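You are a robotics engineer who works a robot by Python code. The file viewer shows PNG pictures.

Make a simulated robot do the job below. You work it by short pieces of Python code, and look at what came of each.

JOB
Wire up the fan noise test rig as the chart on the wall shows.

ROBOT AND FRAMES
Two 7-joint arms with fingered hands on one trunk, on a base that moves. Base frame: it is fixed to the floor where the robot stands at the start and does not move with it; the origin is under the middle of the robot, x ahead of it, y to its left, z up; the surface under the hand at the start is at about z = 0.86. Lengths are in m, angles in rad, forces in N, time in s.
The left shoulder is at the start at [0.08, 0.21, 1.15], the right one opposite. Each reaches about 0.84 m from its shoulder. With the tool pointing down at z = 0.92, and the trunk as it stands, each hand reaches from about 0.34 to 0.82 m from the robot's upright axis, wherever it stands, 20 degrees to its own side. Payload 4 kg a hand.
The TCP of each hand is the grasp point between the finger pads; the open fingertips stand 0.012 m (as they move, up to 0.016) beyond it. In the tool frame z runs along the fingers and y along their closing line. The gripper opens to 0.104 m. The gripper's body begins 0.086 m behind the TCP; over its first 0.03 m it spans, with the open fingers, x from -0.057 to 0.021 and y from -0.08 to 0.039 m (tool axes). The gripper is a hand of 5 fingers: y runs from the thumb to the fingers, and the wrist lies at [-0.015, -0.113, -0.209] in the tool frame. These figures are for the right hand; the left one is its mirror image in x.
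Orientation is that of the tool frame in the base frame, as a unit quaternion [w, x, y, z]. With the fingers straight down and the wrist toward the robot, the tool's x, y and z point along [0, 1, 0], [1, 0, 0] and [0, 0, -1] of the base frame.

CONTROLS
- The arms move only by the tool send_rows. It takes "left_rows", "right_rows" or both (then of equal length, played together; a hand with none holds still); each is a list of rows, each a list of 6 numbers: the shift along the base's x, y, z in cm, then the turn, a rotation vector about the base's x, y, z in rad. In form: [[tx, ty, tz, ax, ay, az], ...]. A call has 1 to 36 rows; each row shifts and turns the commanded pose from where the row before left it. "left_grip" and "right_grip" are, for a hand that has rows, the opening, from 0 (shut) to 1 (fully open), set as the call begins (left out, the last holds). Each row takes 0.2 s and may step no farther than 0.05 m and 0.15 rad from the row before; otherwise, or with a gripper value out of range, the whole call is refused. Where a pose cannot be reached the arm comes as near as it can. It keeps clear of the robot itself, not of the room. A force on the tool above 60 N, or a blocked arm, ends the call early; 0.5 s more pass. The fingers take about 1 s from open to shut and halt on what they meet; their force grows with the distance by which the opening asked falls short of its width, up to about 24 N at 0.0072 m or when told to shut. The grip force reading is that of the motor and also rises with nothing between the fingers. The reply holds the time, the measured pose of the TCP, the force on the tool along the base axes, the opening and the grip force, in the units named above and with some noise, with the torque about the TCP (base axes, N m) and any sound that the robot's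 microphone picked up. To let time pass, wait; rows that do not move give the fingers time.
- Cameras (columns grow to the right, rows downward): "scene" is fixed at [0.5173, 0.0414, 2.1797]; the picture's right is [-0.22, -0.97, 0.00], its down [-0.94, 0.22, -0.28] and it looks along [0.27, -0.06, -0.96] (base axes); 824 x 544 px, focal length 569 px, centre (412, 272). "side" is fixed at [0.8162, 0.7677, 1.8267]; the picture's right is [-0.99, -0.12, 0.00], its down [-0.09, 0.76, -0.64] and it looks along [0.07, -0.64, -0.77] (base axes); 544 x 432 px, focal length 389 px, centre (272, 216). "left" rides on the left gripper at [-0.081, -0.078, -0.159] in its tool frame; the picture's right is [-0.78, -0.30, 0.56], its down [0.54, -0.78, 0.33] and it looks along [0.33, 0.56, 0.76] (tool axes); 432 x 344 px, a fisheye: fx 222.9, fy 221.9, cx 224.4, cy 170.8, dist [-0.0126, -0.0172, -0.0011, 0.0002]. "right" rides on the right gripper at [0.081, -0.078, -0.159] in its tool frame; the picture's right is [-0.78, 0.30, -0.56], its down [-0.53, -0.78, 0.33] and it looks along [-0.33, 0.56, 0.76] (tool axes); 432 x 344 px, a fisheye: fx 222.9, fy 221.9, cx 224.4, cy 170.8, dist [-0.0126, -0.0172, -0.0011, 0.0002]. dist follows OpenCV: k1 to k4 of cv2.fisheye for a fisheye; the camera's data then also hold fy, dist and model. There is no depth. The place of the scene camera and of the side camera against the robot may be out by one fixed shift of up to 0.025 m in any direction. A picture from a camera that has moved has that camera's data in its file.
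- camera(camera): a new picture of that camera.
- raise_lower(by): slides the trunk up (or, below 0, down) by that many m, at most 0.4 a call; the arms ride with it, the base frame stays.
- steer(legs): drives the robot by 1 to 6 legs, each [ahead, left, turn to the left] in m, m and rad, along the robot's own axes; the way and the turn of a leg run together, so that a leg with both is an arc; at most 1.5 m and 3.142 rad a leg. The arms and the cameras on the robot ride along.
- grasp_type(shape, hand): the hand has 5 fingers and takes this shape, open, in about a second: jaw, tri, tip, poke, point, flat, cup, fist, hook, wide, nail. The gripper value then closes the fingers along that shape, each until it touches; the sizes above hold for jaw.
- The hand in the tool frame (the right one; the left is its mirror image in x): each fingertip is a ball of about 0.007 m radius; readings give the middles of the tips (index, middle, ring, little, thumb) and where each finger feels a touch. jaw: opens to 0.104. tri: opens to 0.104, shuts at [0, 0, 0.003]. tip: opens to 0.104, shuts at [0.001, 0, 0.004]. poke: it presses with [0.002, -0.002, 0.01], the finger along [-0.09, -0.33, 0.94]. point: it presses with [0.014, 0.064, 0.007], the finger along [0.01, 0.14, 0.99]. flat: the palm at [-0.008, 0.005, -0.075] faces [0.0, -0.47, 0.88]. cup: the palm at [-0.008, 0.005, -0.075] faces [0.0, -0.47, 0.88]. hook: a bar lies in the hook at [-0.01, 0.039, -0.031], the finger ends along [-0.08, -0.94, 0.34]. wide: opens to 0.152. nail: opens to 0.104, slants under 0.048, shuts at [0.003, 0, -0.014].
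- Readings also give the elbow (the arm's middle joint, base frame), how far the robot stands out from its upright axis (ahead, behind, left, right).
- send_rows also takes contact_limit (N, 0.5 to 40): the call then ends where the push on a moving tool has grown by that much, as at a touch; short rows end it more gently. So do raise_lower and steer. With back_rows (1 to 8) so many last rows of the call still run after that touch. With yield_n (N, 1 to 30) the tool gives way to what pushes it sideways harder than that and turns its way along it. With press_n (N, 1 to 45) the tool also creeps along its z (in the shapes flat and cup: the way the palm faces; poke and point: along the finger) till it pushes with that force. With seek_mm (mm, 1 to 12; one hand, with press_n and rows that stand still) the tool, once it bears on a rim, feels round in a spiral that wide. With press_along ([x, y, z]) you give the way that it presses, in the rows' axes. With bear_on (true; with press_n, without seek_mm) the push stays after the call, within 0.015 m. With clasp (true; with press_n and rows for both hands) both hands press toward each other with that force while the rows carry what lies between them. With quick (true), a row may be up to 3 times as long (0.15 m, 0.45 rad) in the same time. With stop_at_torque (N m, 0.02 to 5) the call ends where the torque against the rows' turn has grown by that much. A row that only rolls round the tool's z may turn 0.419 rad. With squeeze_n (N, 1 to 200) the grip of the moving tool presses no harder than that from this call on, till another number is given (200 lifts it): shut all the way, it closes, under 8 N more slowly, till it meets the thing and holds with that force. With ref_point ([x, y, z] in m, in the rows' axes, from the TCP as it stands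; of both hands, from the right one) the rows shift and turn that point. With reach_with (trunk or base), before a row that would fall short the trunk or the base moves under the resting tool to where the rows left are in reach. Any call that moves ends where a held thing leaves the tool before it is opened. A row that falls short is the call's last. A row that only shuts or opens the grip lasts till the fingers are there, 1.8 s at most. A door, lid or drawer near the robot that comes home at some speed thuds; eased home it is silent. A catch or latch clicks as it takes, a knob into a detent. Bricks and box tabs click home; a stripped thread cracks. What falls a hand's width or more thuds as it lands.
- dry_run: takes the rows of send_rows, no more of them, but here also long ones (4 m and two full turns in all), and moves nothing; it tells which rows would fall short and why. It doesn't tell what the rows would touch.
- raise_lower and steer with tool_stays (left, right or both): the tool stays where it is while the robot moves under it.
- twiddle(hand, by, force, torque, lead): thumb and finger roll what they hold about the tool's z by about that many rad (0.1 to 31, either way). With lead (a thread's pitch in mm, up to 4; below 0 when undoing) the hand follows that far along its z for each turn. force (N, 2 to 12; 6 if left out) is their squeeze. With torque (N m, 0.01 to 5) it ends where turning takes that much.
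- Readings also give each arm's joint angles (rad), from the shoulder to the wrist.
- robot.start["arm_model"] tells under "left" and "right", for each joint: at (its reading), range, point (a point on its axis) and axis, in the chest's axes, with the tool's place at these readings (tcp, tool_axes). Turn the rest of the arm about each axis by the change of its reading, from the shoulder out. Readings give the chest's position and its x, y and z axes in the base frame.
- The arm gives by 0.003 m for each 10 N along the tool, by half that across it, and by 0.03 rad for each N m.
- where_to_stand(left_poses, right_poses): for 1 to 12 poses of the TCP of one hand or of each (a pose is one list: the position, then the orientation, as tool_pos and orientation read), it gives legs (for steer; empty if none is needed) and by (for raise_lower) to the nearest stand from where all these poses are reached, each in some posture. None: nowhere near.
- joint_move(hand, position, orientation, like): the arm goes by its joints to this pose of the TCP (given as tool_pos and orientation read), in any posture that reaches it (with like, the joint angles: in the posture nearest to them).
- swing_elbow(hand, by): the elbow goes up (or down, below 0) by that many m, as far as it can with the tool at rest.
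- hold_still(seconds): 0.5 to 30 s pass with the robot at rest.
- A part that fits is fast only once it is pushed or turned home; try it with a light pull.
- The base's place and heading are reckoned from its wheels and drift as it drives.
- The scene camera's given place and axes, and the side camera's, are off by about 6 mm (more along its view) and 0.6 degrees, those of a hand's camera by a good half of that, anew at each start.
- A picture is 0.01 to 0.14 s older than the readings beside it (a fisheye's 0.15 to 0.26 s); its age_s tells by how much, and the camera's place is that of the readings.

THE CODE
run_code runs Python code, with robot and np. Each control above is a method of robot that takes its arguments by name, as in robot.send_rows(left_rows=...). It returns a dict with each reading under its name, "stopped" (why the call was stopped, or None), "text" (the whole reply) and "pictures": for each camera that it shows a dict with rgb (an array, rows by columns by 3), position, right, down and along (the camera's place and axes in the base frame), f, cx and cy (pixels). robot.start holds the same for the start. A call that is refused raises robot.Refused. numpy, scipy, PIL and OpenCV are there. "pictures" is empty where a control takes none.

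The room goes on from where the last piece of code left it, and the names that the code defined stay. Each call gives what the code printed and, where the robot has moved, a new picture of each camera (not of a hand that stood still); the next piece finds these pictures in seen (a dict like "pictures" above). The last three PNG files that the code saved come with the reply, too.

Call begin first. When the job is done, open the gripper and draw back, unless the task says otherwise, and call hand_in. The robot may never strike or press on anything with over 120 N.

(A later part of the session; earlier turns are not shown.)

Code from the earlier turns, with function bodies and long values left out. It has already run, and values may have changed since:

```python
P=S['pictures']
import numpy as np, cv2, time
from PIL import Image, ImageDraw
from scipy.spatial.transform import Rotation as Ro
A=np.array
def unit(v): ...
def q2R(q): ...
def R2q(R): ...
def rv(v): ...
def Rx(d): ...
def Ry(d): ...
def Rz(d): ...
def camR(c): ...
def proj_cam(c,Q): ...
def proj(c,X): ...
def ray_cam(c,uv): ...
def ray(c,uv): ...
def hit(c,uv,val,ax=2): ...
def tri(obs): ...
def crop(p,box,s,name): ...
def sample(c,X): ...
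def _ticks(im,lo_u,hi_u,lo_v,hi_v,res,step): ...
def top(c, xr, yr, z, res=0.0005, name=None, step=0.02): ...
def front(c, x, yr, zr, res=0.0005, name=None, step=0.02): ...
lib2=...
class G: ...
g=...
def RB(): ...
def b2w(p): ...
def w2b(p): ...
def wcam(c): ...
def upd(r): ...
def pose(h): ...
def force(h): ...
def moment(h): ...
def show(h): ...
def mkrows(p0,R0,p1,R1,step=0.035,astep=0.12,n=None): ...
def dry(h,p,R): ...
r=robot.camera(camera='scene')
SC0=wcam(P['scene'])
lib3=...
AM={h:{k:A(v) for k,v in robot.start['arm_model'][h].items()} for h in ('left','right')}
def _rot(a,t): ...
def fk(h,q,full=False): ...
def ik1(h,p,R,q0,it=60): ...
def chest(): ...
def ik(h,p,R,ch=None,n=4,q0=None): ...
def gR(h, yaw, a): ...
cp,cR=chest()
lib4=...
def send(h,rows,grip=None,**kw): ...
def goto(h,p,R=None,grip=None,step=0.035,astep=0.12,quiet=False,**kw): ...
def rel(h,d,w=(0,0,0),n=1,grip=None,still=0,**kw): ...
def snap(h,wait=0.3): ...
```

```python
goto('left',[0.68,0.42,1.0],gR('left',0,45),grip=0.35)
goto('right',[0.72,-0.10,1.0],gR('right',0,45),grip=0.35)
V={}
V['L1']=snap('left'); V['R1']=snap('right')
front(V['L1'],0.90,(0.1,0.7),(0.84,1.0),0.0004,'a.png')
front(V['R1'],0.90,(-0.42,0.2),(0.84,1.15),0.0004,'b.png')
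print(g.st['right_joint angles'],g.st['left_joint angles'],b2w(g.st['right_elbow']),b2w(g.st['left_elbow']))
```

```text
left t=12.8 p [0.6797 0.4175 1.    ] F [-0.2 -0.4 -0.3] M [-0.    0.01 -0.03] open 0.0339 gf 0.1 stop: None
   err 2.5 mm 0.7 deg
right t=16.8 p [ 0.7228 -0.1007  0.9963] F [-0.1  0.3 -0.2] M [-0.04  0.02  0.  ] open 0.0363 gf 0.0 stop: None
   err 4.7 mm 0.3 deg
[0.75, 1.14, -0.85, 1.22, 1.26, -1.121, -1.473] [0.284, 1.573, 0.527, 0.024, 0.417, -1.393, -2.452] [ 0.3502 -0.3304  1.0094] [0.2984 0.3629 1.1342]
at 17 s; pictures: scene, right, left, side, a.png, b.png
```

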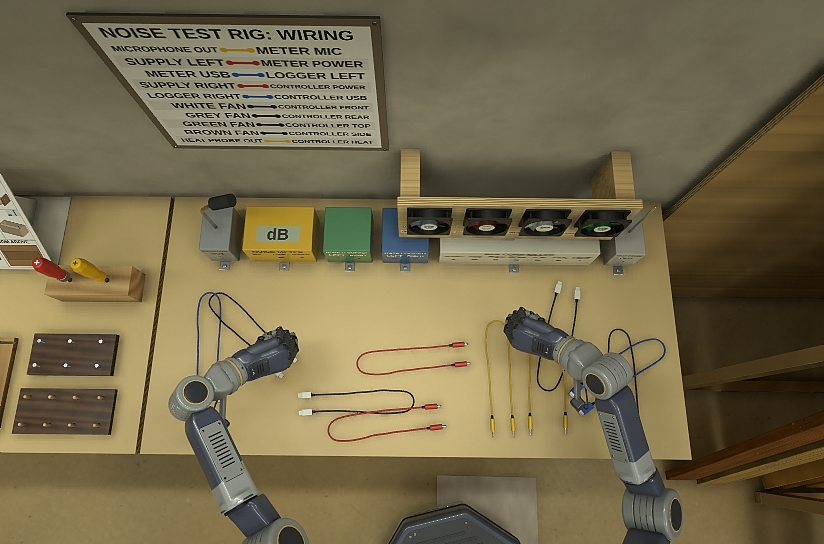

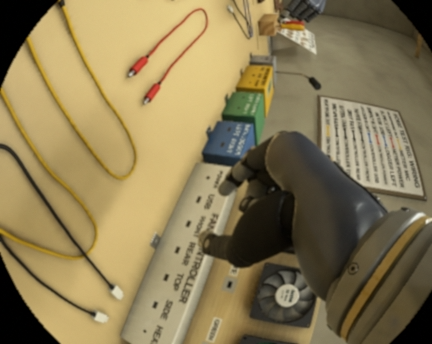

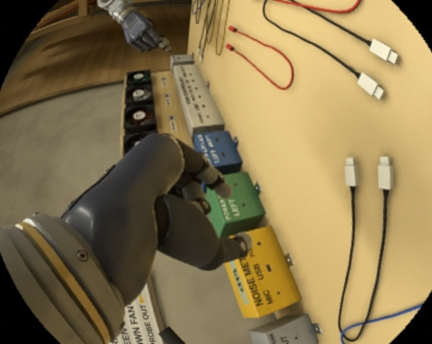

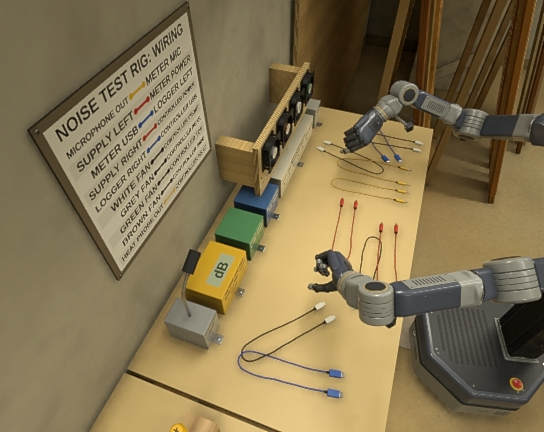

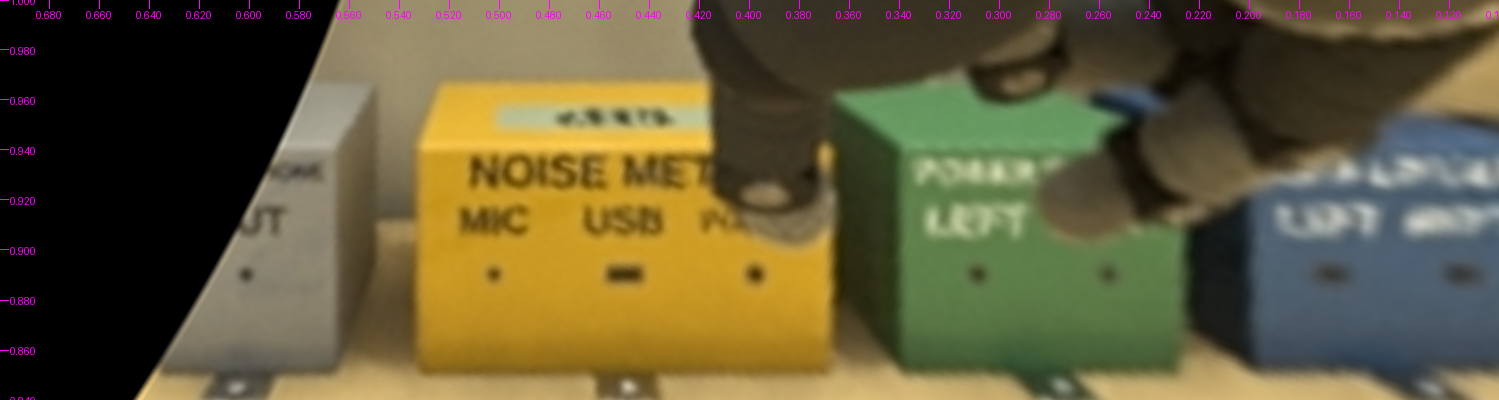

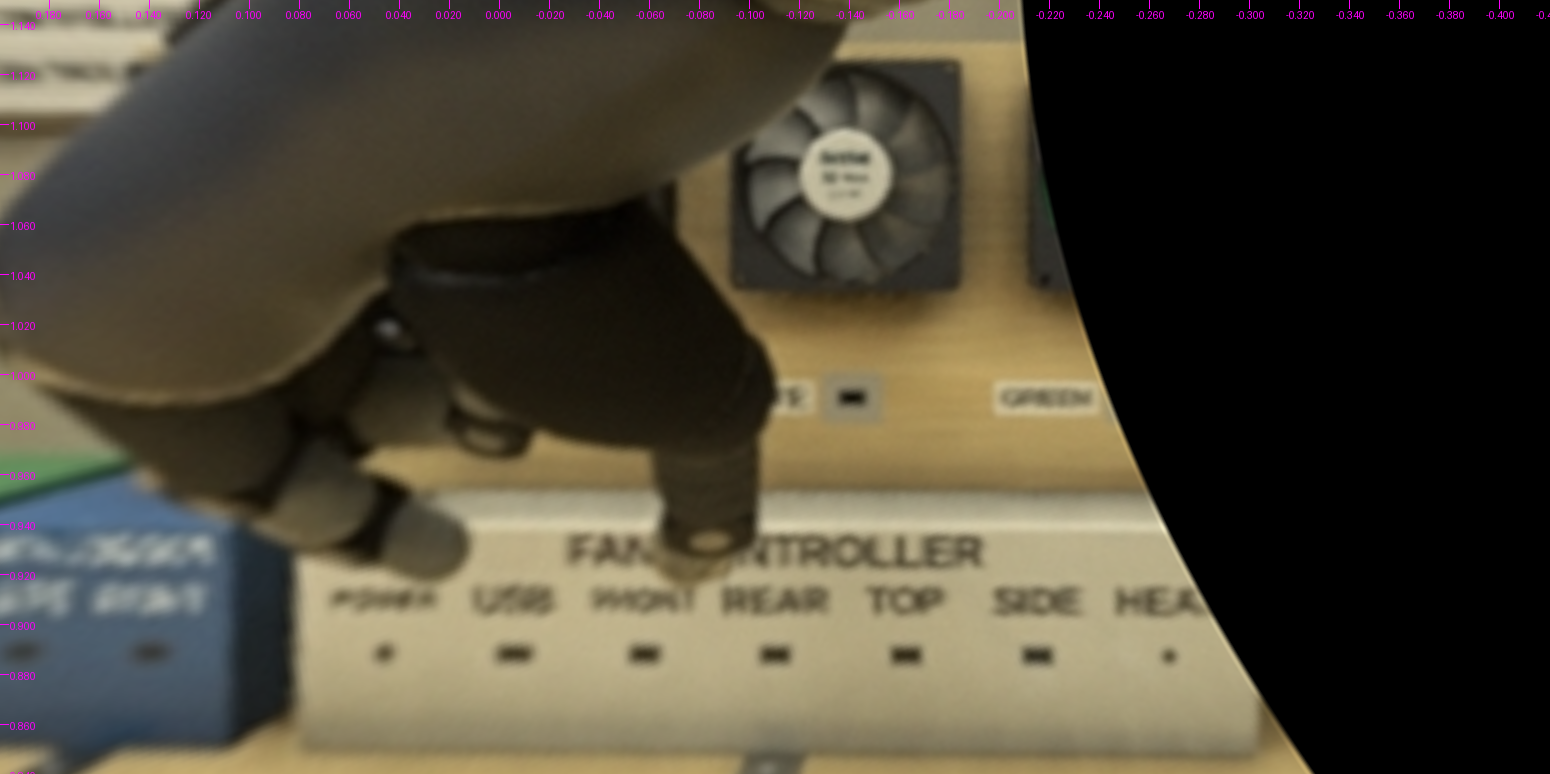

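```python
def view(c,target,fov=40,W=900,H=700,name=None,up=(0,0,1)):
    d=unit(A(target)-c['position']); r=unit(np.cross(d,up)); dn=np.cross(d,r); f=W/2/np.tan(np.radians(fov/2))
    u,v=np.meshgrid(np.arange(W)-W/2,np.arange(H)-H/2)
    X=c['position']+d+u[...,None]/f*r+v[...,None]/f*dn
    im=sample(c,X)
    if name: Image.fromarray(im).save(name)
    return dict(rgb=im,position=c['position'],right=r,down=dn,along=d,f=f,cx=W/2,cy=H/2)
V['S1']=snap('scene')
top(V['S1'],(0.3,1.1),(-0.6,0.8),0.857,0.001,'a.png',0.1)
goto('left',[0.60,0.52,0.97],gR('left',0,45))
V['L2']=snap('left')
top(V['L2'],(0.5,0.72),(0.35,0.7),0.857,0.0003,'b.png',0.02)
print(dry('left',[0.44,0.36,0.95],gR('left',0,35)))
goto('left',[0.44,0.36,0.95],gR('left',0,35))
V['L3']=snap('left')
view(V['L3'],[0.6,0.1,0.55],100,name='c.png');
```

```text
left t=18.2 p [0.5999 0.5209 0.9686] F [-0.3 -0.3  0.3] M [ 0.02  0.03 -0.01] open 0.0339 gf 0.1 stop: None
   err 1.6 mm 0.4 deg
every row is in reach
left fingertips at the last pose, as now bent (base frame): [[0.509, 0.225, 0.946], [0.495, 0.258, 0.993], [0.504, 0.26, 1.008], [0.509, 0.259, 1.02], [0.52, 0.275, 0.947]]
left t=20.9 p [0.4422 0.3598 0.948 ] F [0.4 0.9 0. ] M [0.01 0.02 0.01] open 0.0339 gf 0.1 stop: None
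   err 3.0 mm 0.4 deg
at 21 s; pictures: scene, left, side, a.png, b.png, c.png
```

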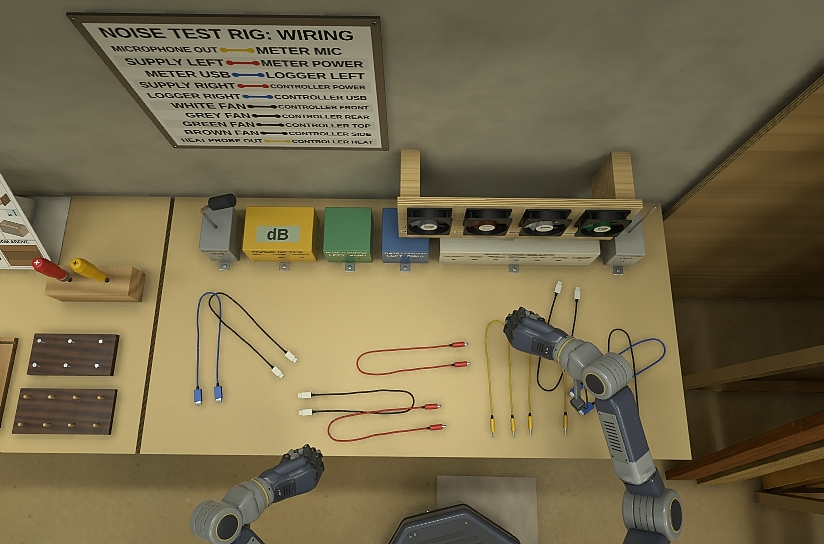

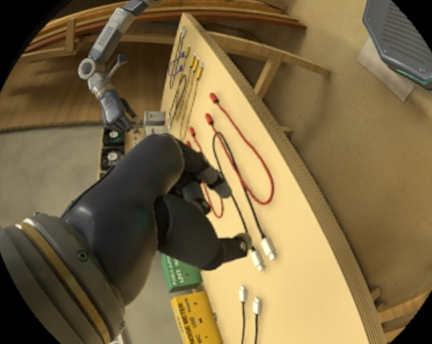

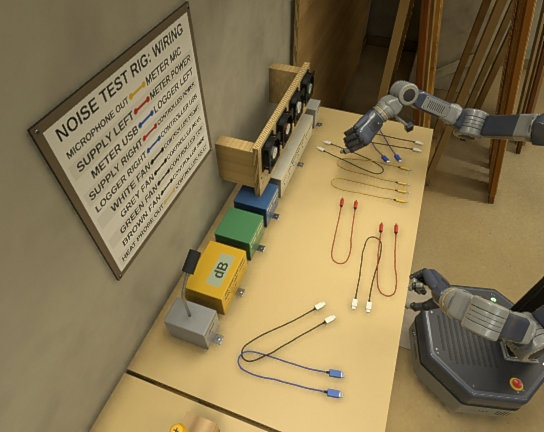

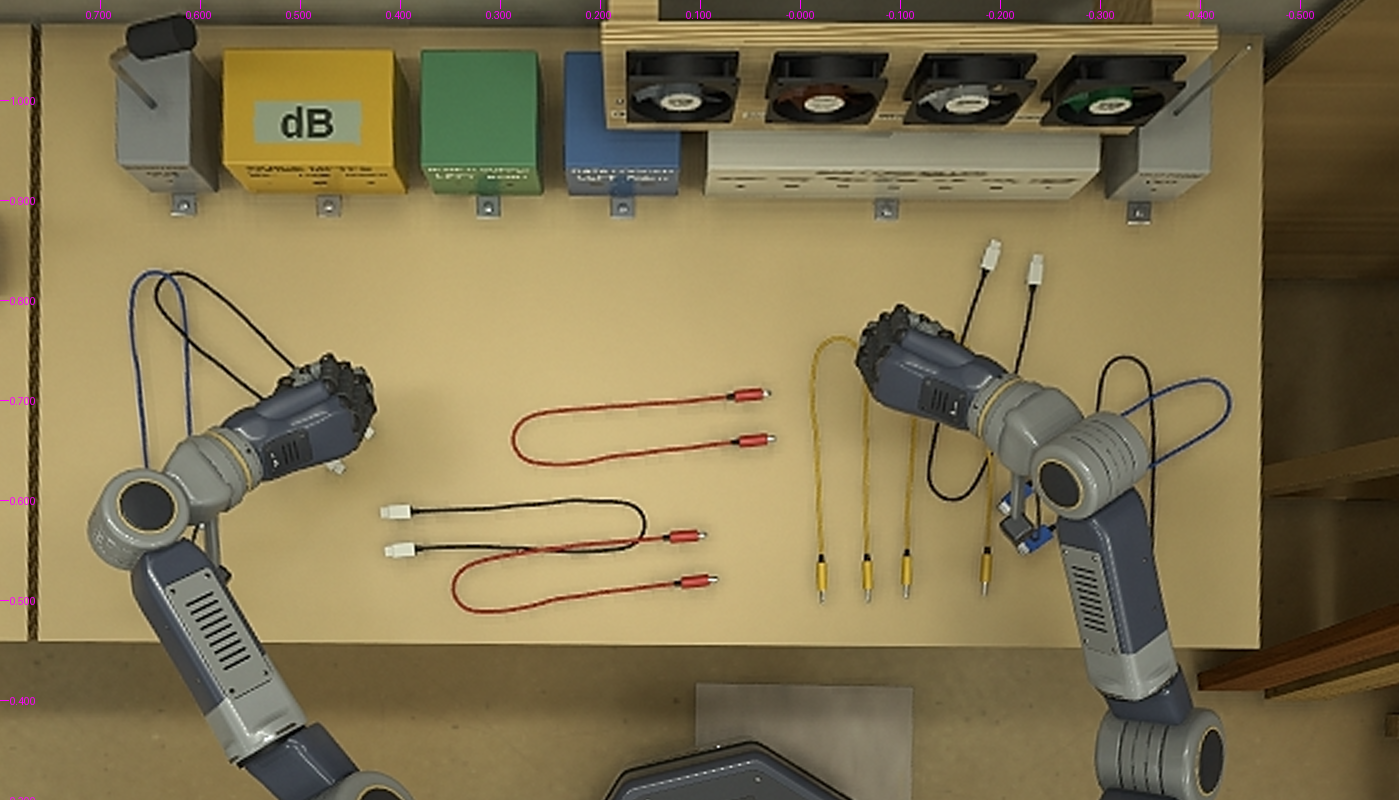

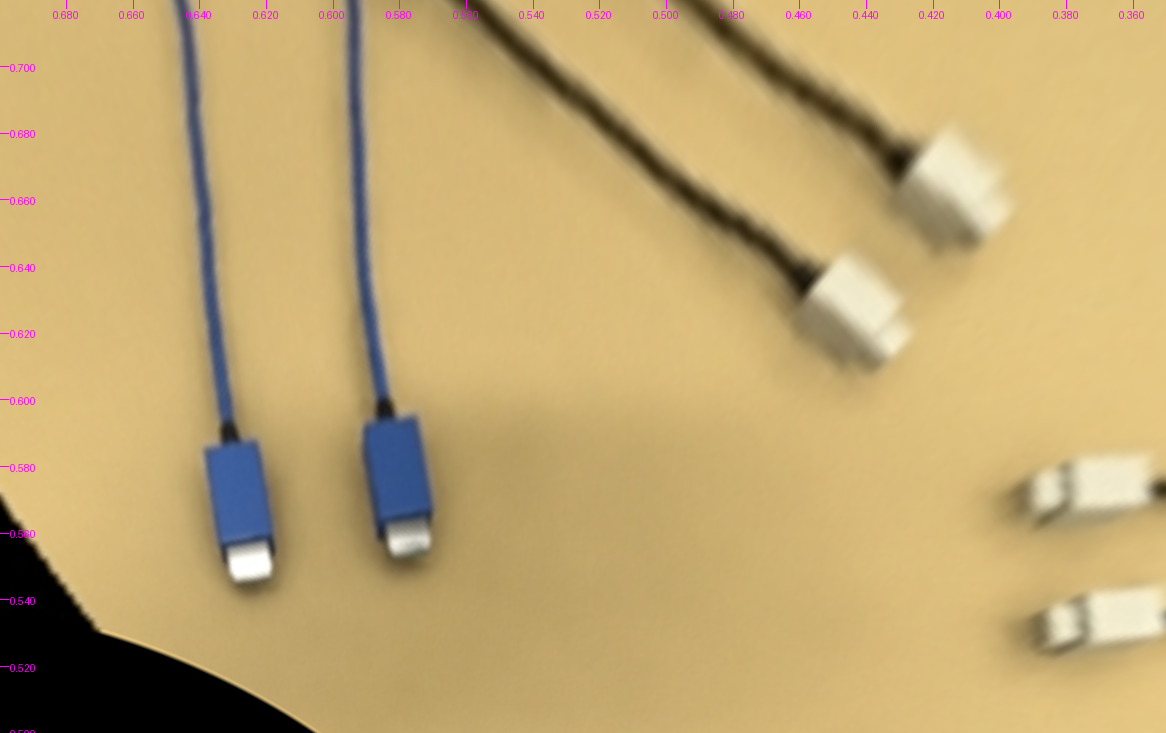

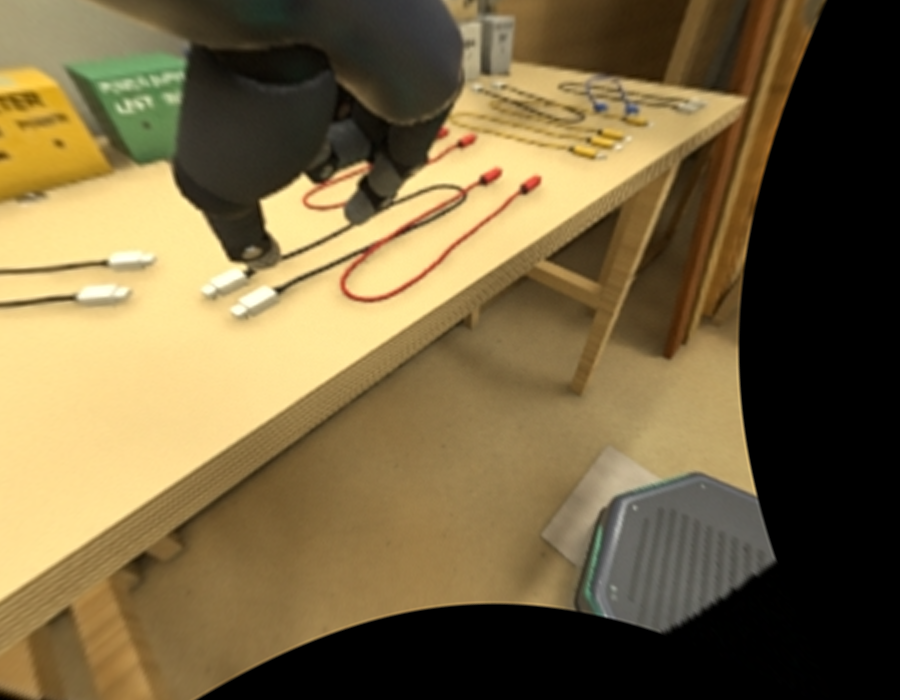

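```python
vv=view(V['L3'],[0.6,0.1,0.55],100)
for n,uv in [('right foot',(579,392)),('plank',(668,358)),('plank2',(712,322)),('rear foot',(473,328)),('sheet',(542,538)),('sheet',(610,447))]:
    print(n,hit(vv,uv,0.0))
print('right leg top',hit(vv,(655,185),0.80), 'left leg',hit(vv,(100,600),0.75),hit(vv,(100,600),0.6),hit(vv,(135,690),0.6),hit(vv,(135,690),0.45))
for z in (0.1,0.2,0.3): print('base',z,hit(vv,(600,497),z),hit(vv,(578,605),z),hit(vv,(697,474),z))
view(V['L3'],[0.4,-0.6,0.9],80,name='a.png');
crop(V['L3'],(216,172,432,344),4,'b.png')
crop(seen['scene'],(600,50,824,544),2,'c.png')
print(g.st['stands out'],g.st['robot x, y, heading'])
```

```text
right foot [ 0.5006 -0.4414  0.    ]
plank [ 0.3389 -0.8077  0.    ]
plank2 [ 0.2849 -1.1303  0.    ]
rear foot [ 0.9753 -0.4391  0.    ]
sheet [0.332  0.0419 0.    ]
sheet [ 0.3253 -0.3186  0.    ]
right leg top [ 0.4448 -0.1746  0.8   ] left leg [0.4821 0.552  0.75  ] [0.587  0.6122 0.6   ] [0.4905 0.6111 0.6   ] [0.5619 0.6709 0.45  ]
base 0.1 [ 0.2751 -0.0991  0.1   ] [0.2  0.14 0.1 ] [ 0.1192 -0.3265  0.1   ]
base 0.2 [ 0.2761 -0.0414  0.2   ] [0.2091 0.172  0.2   ] [ 0.137  -0.2444  0.2   ]
base 0.3 [0.2772 0.0163 0.3   ] [0.2182 0.2041 0.3   ] [ 0.1548 -0.1623  0.3   ]
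[0.701, 0.272, 0.438, 0.464] [-0.0021, -0.002, -0.002]
at 21 s; pictures: a.png, b.png, c.png
```

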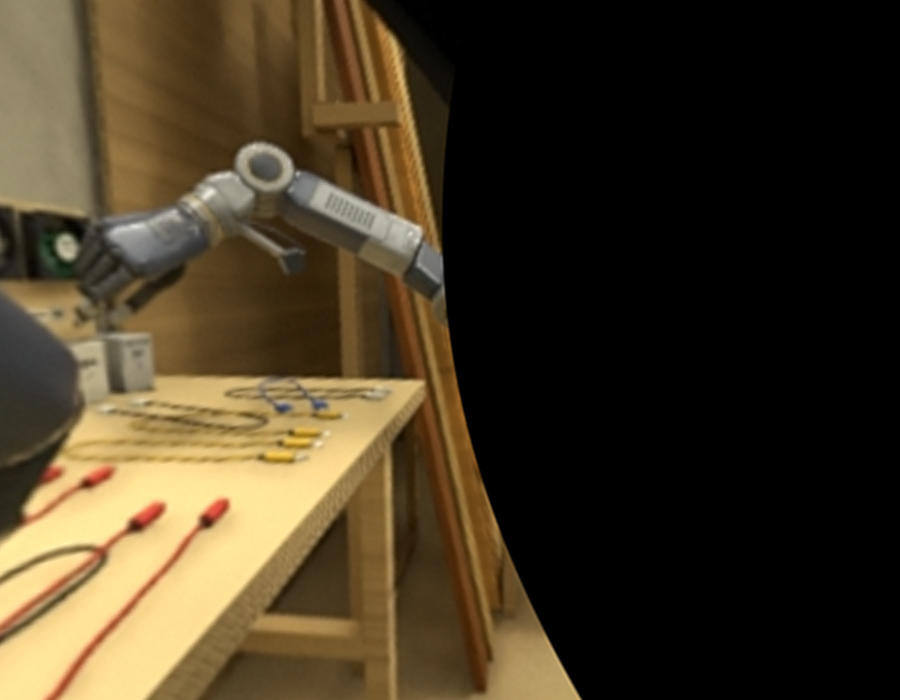

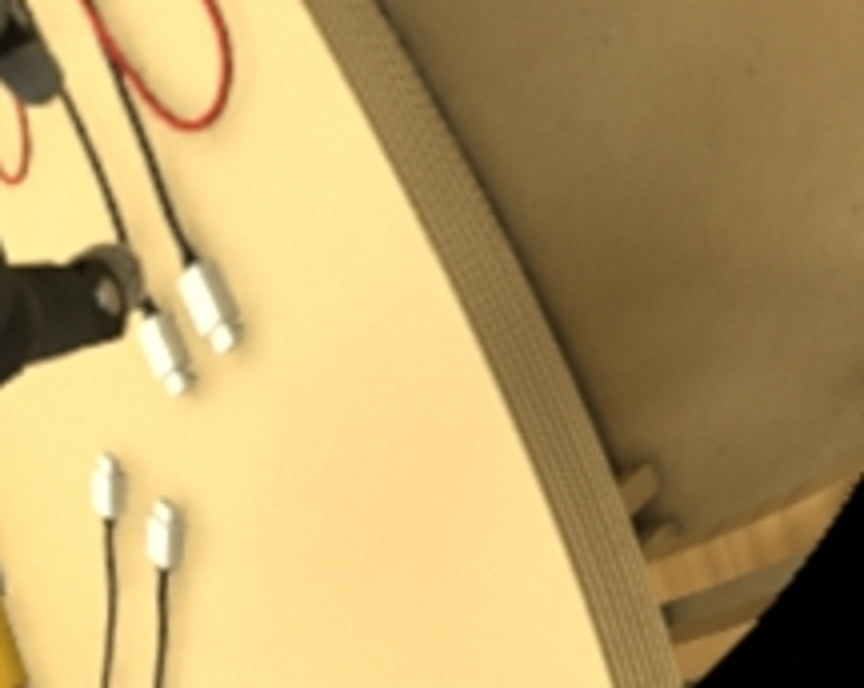

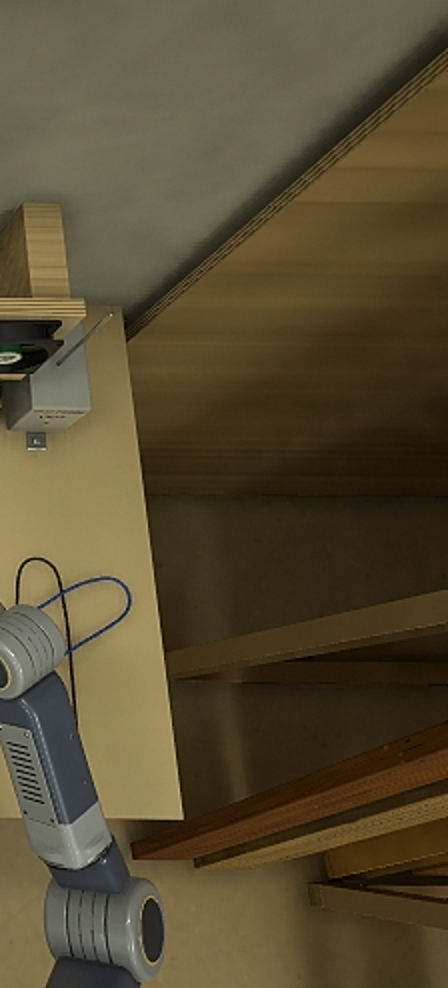

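```python
goto('left',[0.50,0.30,1.08],gR('left',-30,70))
goto('right',[0.58,0.0,1.02],gR('right',0,45),grip=0.13)
r=upd(robot.swing_elbow(hand='right',by=0.08)); 
goto('left',[0.66,0.17,1.18],gR('left',-40,70))
print(b2w(g.st['right_elbow']),b2w(g.st['left_elbow']),g.st['right_fingertips'])
c=snap('left'); V['sil1']=c; print(c['position'])
def side(c,y,xr,zr,res=0.0003,name=None,step=0.01):
    xs=xr[1]-np.arange(int((xr[1]-xr[0])/res))*res; zs=zr[1]-np.arange(int((zr[1]-zr[0])/res))*res
    X,Z=np.meshgrid(xs,zs); im=sample(c,np.stack([X,np.full_like(X,y),Z],2))
    if name: _ticks(im,xr[0],xr[1],zr[0],zr[1],res,step).save(name)
    return im
side(c,0.0,(0.38,0.66),(0.97,1.2),0.0003,'a.png',0.02); show('right')
```

```text
left t=23.5 p [0.4999 0.2997 1.0818] F [-0.2  0.9  0.4] M [-0.04 -0.01 -0.05] open 0.0339 gf 0.0 stop: None
   err 1.8 mm 0.4 deg
right t=25.2 p [ 0.5778 -0.0012  1.0217] F [-0.3 -0.2 -0.1] M [-0.02  0.01 -0.02] open 0.0135 gf 0.1 stop: None
   err 3.0 mm 0.3 deg
left t=28.4 p [0.6584 0.1708 1.1772] F [-0.2 -0.4 -1.1] M [-0.01 -0.01 -0.02] open 0.0347 gf 0.1 stop: None
   err 3.3 mm 0.4 deg
[ 0.3374 -0.3787  1.0665] [0.3135 0.3144 1.1603] [[0.0018, 0.0129, 0.0045], [-0.0087, -0.0044, -0.047], [-0.0256, -0.0072, -0.0553], [-0.0363, -0.0071, -0.0619], [0.0001, -0.0143, 0.0032]]
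[0.5719 0.345  1.1542]
right t=28.4 p [ 0.578  -0.0011  1.0214] F [-0.3 -0.6 -0.1] M [-0.01 -0.02  0.01] open 0.0136 gf 0.1 stop: None
at 28 s; pictures: scene, right, left, side, a.png
```

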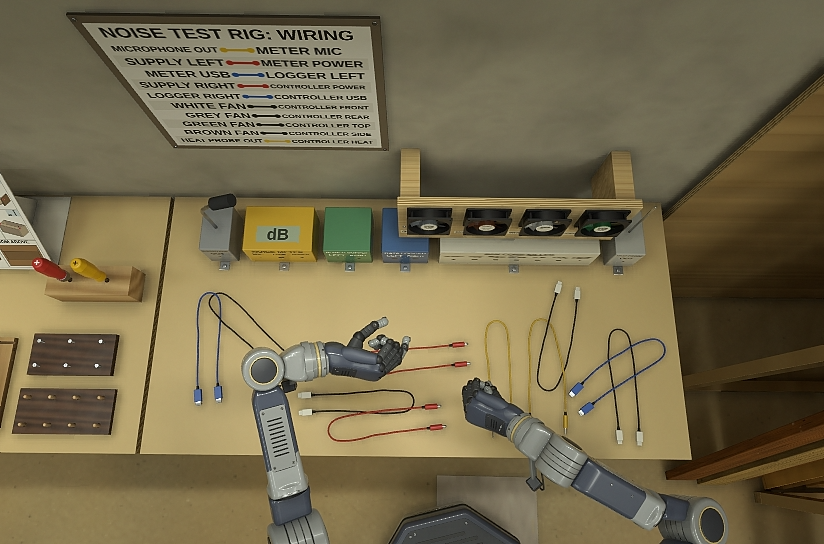

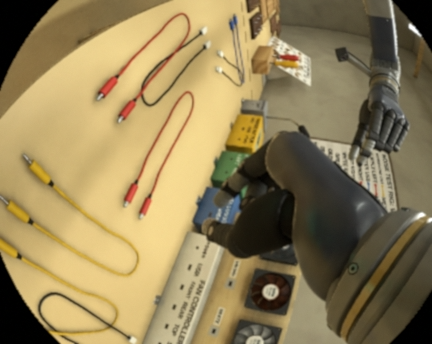

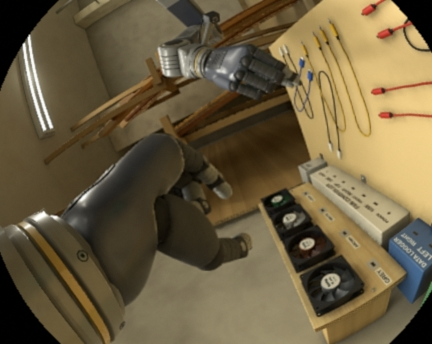

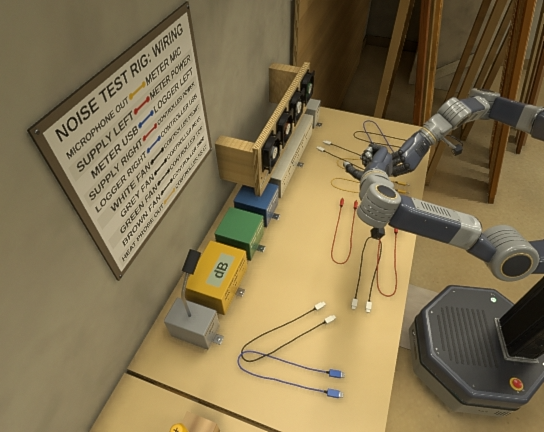

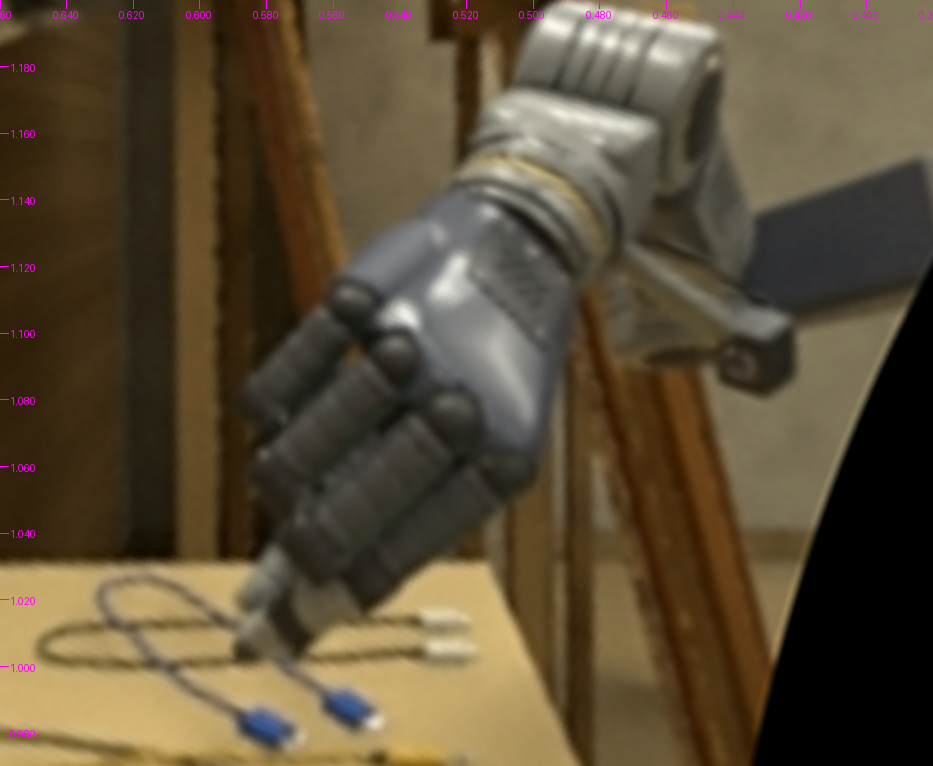

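```python
lib5 = r'''
def basepose():
    x,y,th=g.st['robot x, y, heading']; p=b2w([x,y,0]); return A([p[0],p[1],np.degrees(th-g.th)])
def drive(x,y,hd=0,**kw):
    b=basepose(); d=Rz(-b[2])@A([x-b[0],y-b[1],0]); legs=[]
    if np.hypot(d[0],d[1])>0.005: legs.append([float(d[0]),float(d[1]),0.])
    if abs(hd-b[2])>0.7: legs.append([0.,0.,float(np.radians(hd-b[2]))])
    if legs: r=upd(robot.steer(legs=legs,**kw)); print('base',basepose(),r['stopped'])
def arms():
    for h in ('left','right'): print(h,'tcp',pose(h)[0].round(3),'elbow',b2w(g.st[h+'_elbow']).round(3),'q',g.st[h+'_joint angles'])
    print('chest',chest()[0],'base',basepose())
def side(c,y,xr,zr,res=0.0003,name=None,step=0.01):
    xs=xr[1]-np.arange(int((xr[1]-xr[0])/res))*res; zs=zr[1]-np.arange(int((zr[1]-zr[0])/res))*res
    X,Z=np.meshgrid(xs,zs); im=sample(c,np.stack([X,np.full_like(X,y),Z],2))
    if name: _ticks(im,xr[0],xr[1],zr[0],zr[1],res,step).save(name)
    return im
'''
open('lib5.py','w').write(lib5); exec(lib5)
goto('left',[0.50,0.40,1.08],gR('left',10,45))
r=upd(robot.steer(legs=[[0,0,float(np.radians(-basepose()[2]))]])); print(r['stopped'],basepose())
drive(0.15,0.10,0)
arms()
```

```text
left t=31.1 p [0.5018 0.399  1.0861] F [-0.9 -0.3 -0.3] M [-0.01  0.01  0.03] open 0.0347 gf 0.2 stop: None
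   err 6.4 mm 0.4 deg
None [ 0.0026 -0.0008  0.5949]
base [ 0.1478  0.1033 -0.0926] None
left tcp [0.726 0.374 1.087] elbow [0.417 0.49  1.007] q [0.724, 1.127, -0.435, 1.447, 1.326, -1.669, -1.567]
right tcp [ 0.709 -0.032  1.022] elbow [ 0.393 -0.347  1.063] q [0.904, 1.304, -1.262, 1.843, 1.119, -0.995, -0.721]
chest [0.1398 0.1106 1.1504] base [ 0.1478  0.1033 -0.0926]
at 35 s; pictures: scene, right, left, side
```

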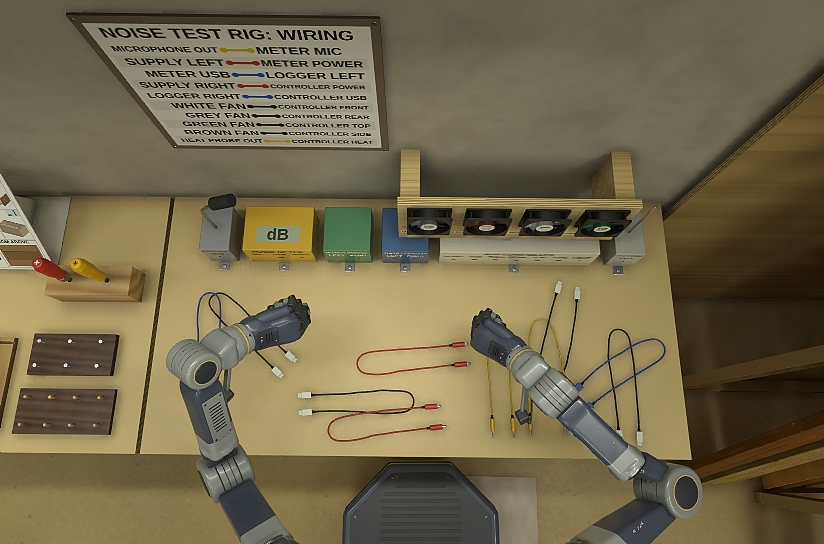

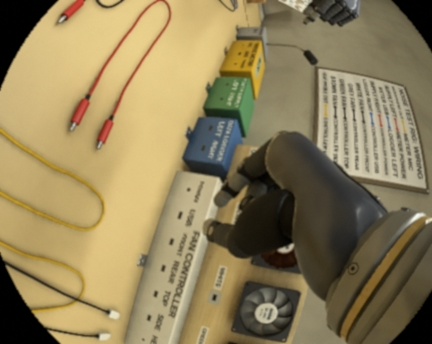

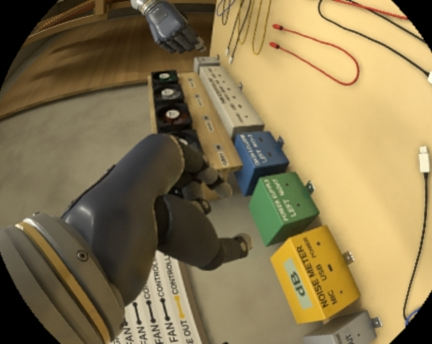

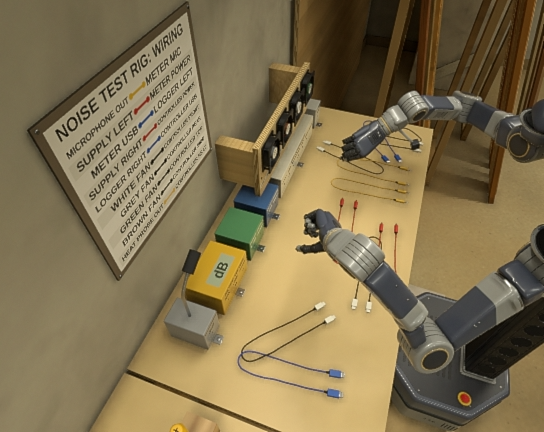

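```python
upd(robot.raise_lower(by=0.05))
upd(robot.swing_elbow(hand='left',by=0.1))
arms()
VS=[]
def take(h):
    c=snap(h); c['hand']=h; c['tp'],c['tR']=pose(h); VS.append(c); return c
take('left'); take('right')
for p,yaw,a in [((0.78,0.10,0.96),0,45),((0.78,-0.03,0.97),0,45),((0.77,-0.17,0.96),0,45),((0.78,-0.15,1.08),-10,60),((0.78,0.0,1.08),0,55),((0.77,0.12,1.08),10,50),((0.70,-0.10,1.05),-35,35),((0.66,-0.12,1.05),0,45)]:
    goto('right',p,gR('right',yaw,a),quiet=True); take('right'); print(b2w(g.st['right_elbow']))
for p,yaw,a in [((0.76,0.50,0.97),0,45),((0.78,0.38,0.96),0,45),((0.78,0.24,0.97),0,45),((0.79,0.12,1.08),-10,55),((0.80,0.16,1.12),-35,50),((0.70,0.42,1.03),30,35),((0.66,0.42,1.05),0,45)]:
    goto('left',p,gR('left',yaw,a),quiet=True); take('left'); print(b2w(g.st['left_elbow']))
front(VS[3],0.888,(-0.2,0.2),(0.85,1.02),0.0003,'a.png')
front(VS[6],0.888,(-0.2,0.2),(0.85,1.1),0.0003,'b.png')
front(VS[10],0.888,(0.25,0.65),(0.85,0.97),0.0003,'c.png');
```

```text
left tcp [0.725 0.374 1.135] elbow [0.355 0.578 1.153] q [1.07, 1.447, -1.072, 1.447, 1.864, -1.208, -1.576]
right tcp [ 0.711 -0.031  1.071] elbow [ 0.392 -0.347  1.115] q [0.904, 1.304, -1.26, 1.84, 1.122, -0.995, -0.726]
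chest [0.1394 0.1114 1.2001] base [ 0.1478  0.1032 -0.0926]
right t=39.0 p [0.7783 0.0965 0.961 ] F [ 1.3  0.3 -1. ] M [ 0.03  0.01 -0.01] open 0.0136 gf 0.0 stop: None
   err 4.0 mm 0.6 deg
[ 0.4613 -0.2586  1.0766]
[ 0.4045 -0.3173  1.0733]
[ 0.3473 -0.3439  1.0575]
[ 0.3406 -0.3663  1.088 ]
right t=45.1 p [ 0.783  -0.0005  1.0805] F [ 0.  -0.1 -0.5] M [ 0.02 -0.01  0.02] open 0.0136 gf 0.0 stop: None
   err 3.1 mm 0.3 deg
[ 0.4217 -0.3222  1.1144]
[ 0.4789 -0.2604  1.1329]
[ 0.372  -0.3603  1.1298]
[ 0.2865 -0.3793  1.0888]
[0.3363 0.5623 1.0732]
[0.3597 0.541  1.0623]
left t=55.7 p [0.779  0.2435 0.971 ] F [ 0.8  0.7 -0.5] M [ 0.04 -0.    0.01] open 0.0347 gf 0.1 stop: None
   err 3.8 mm 0.3 deg
[0.4088 0.519  1.076 ]
left t=57.8 p [0.7916 0.1161 1.0788] F [ 0.1  0.2 -0.1] M [-0.01 -0.01  0.02] open 0.0347 gf 0.0 stop: None
   err 4.4 mm 0.4 deg
[0.4736 0.4677 1.1249]
[0.4916 0.445  1.154 ]
[0.308  0.5903 1.12  ]
[0.2658 0.5841 1.0898]
at 64 s; pictures: scene, right, left, side, a.png, b.png, c.png
```

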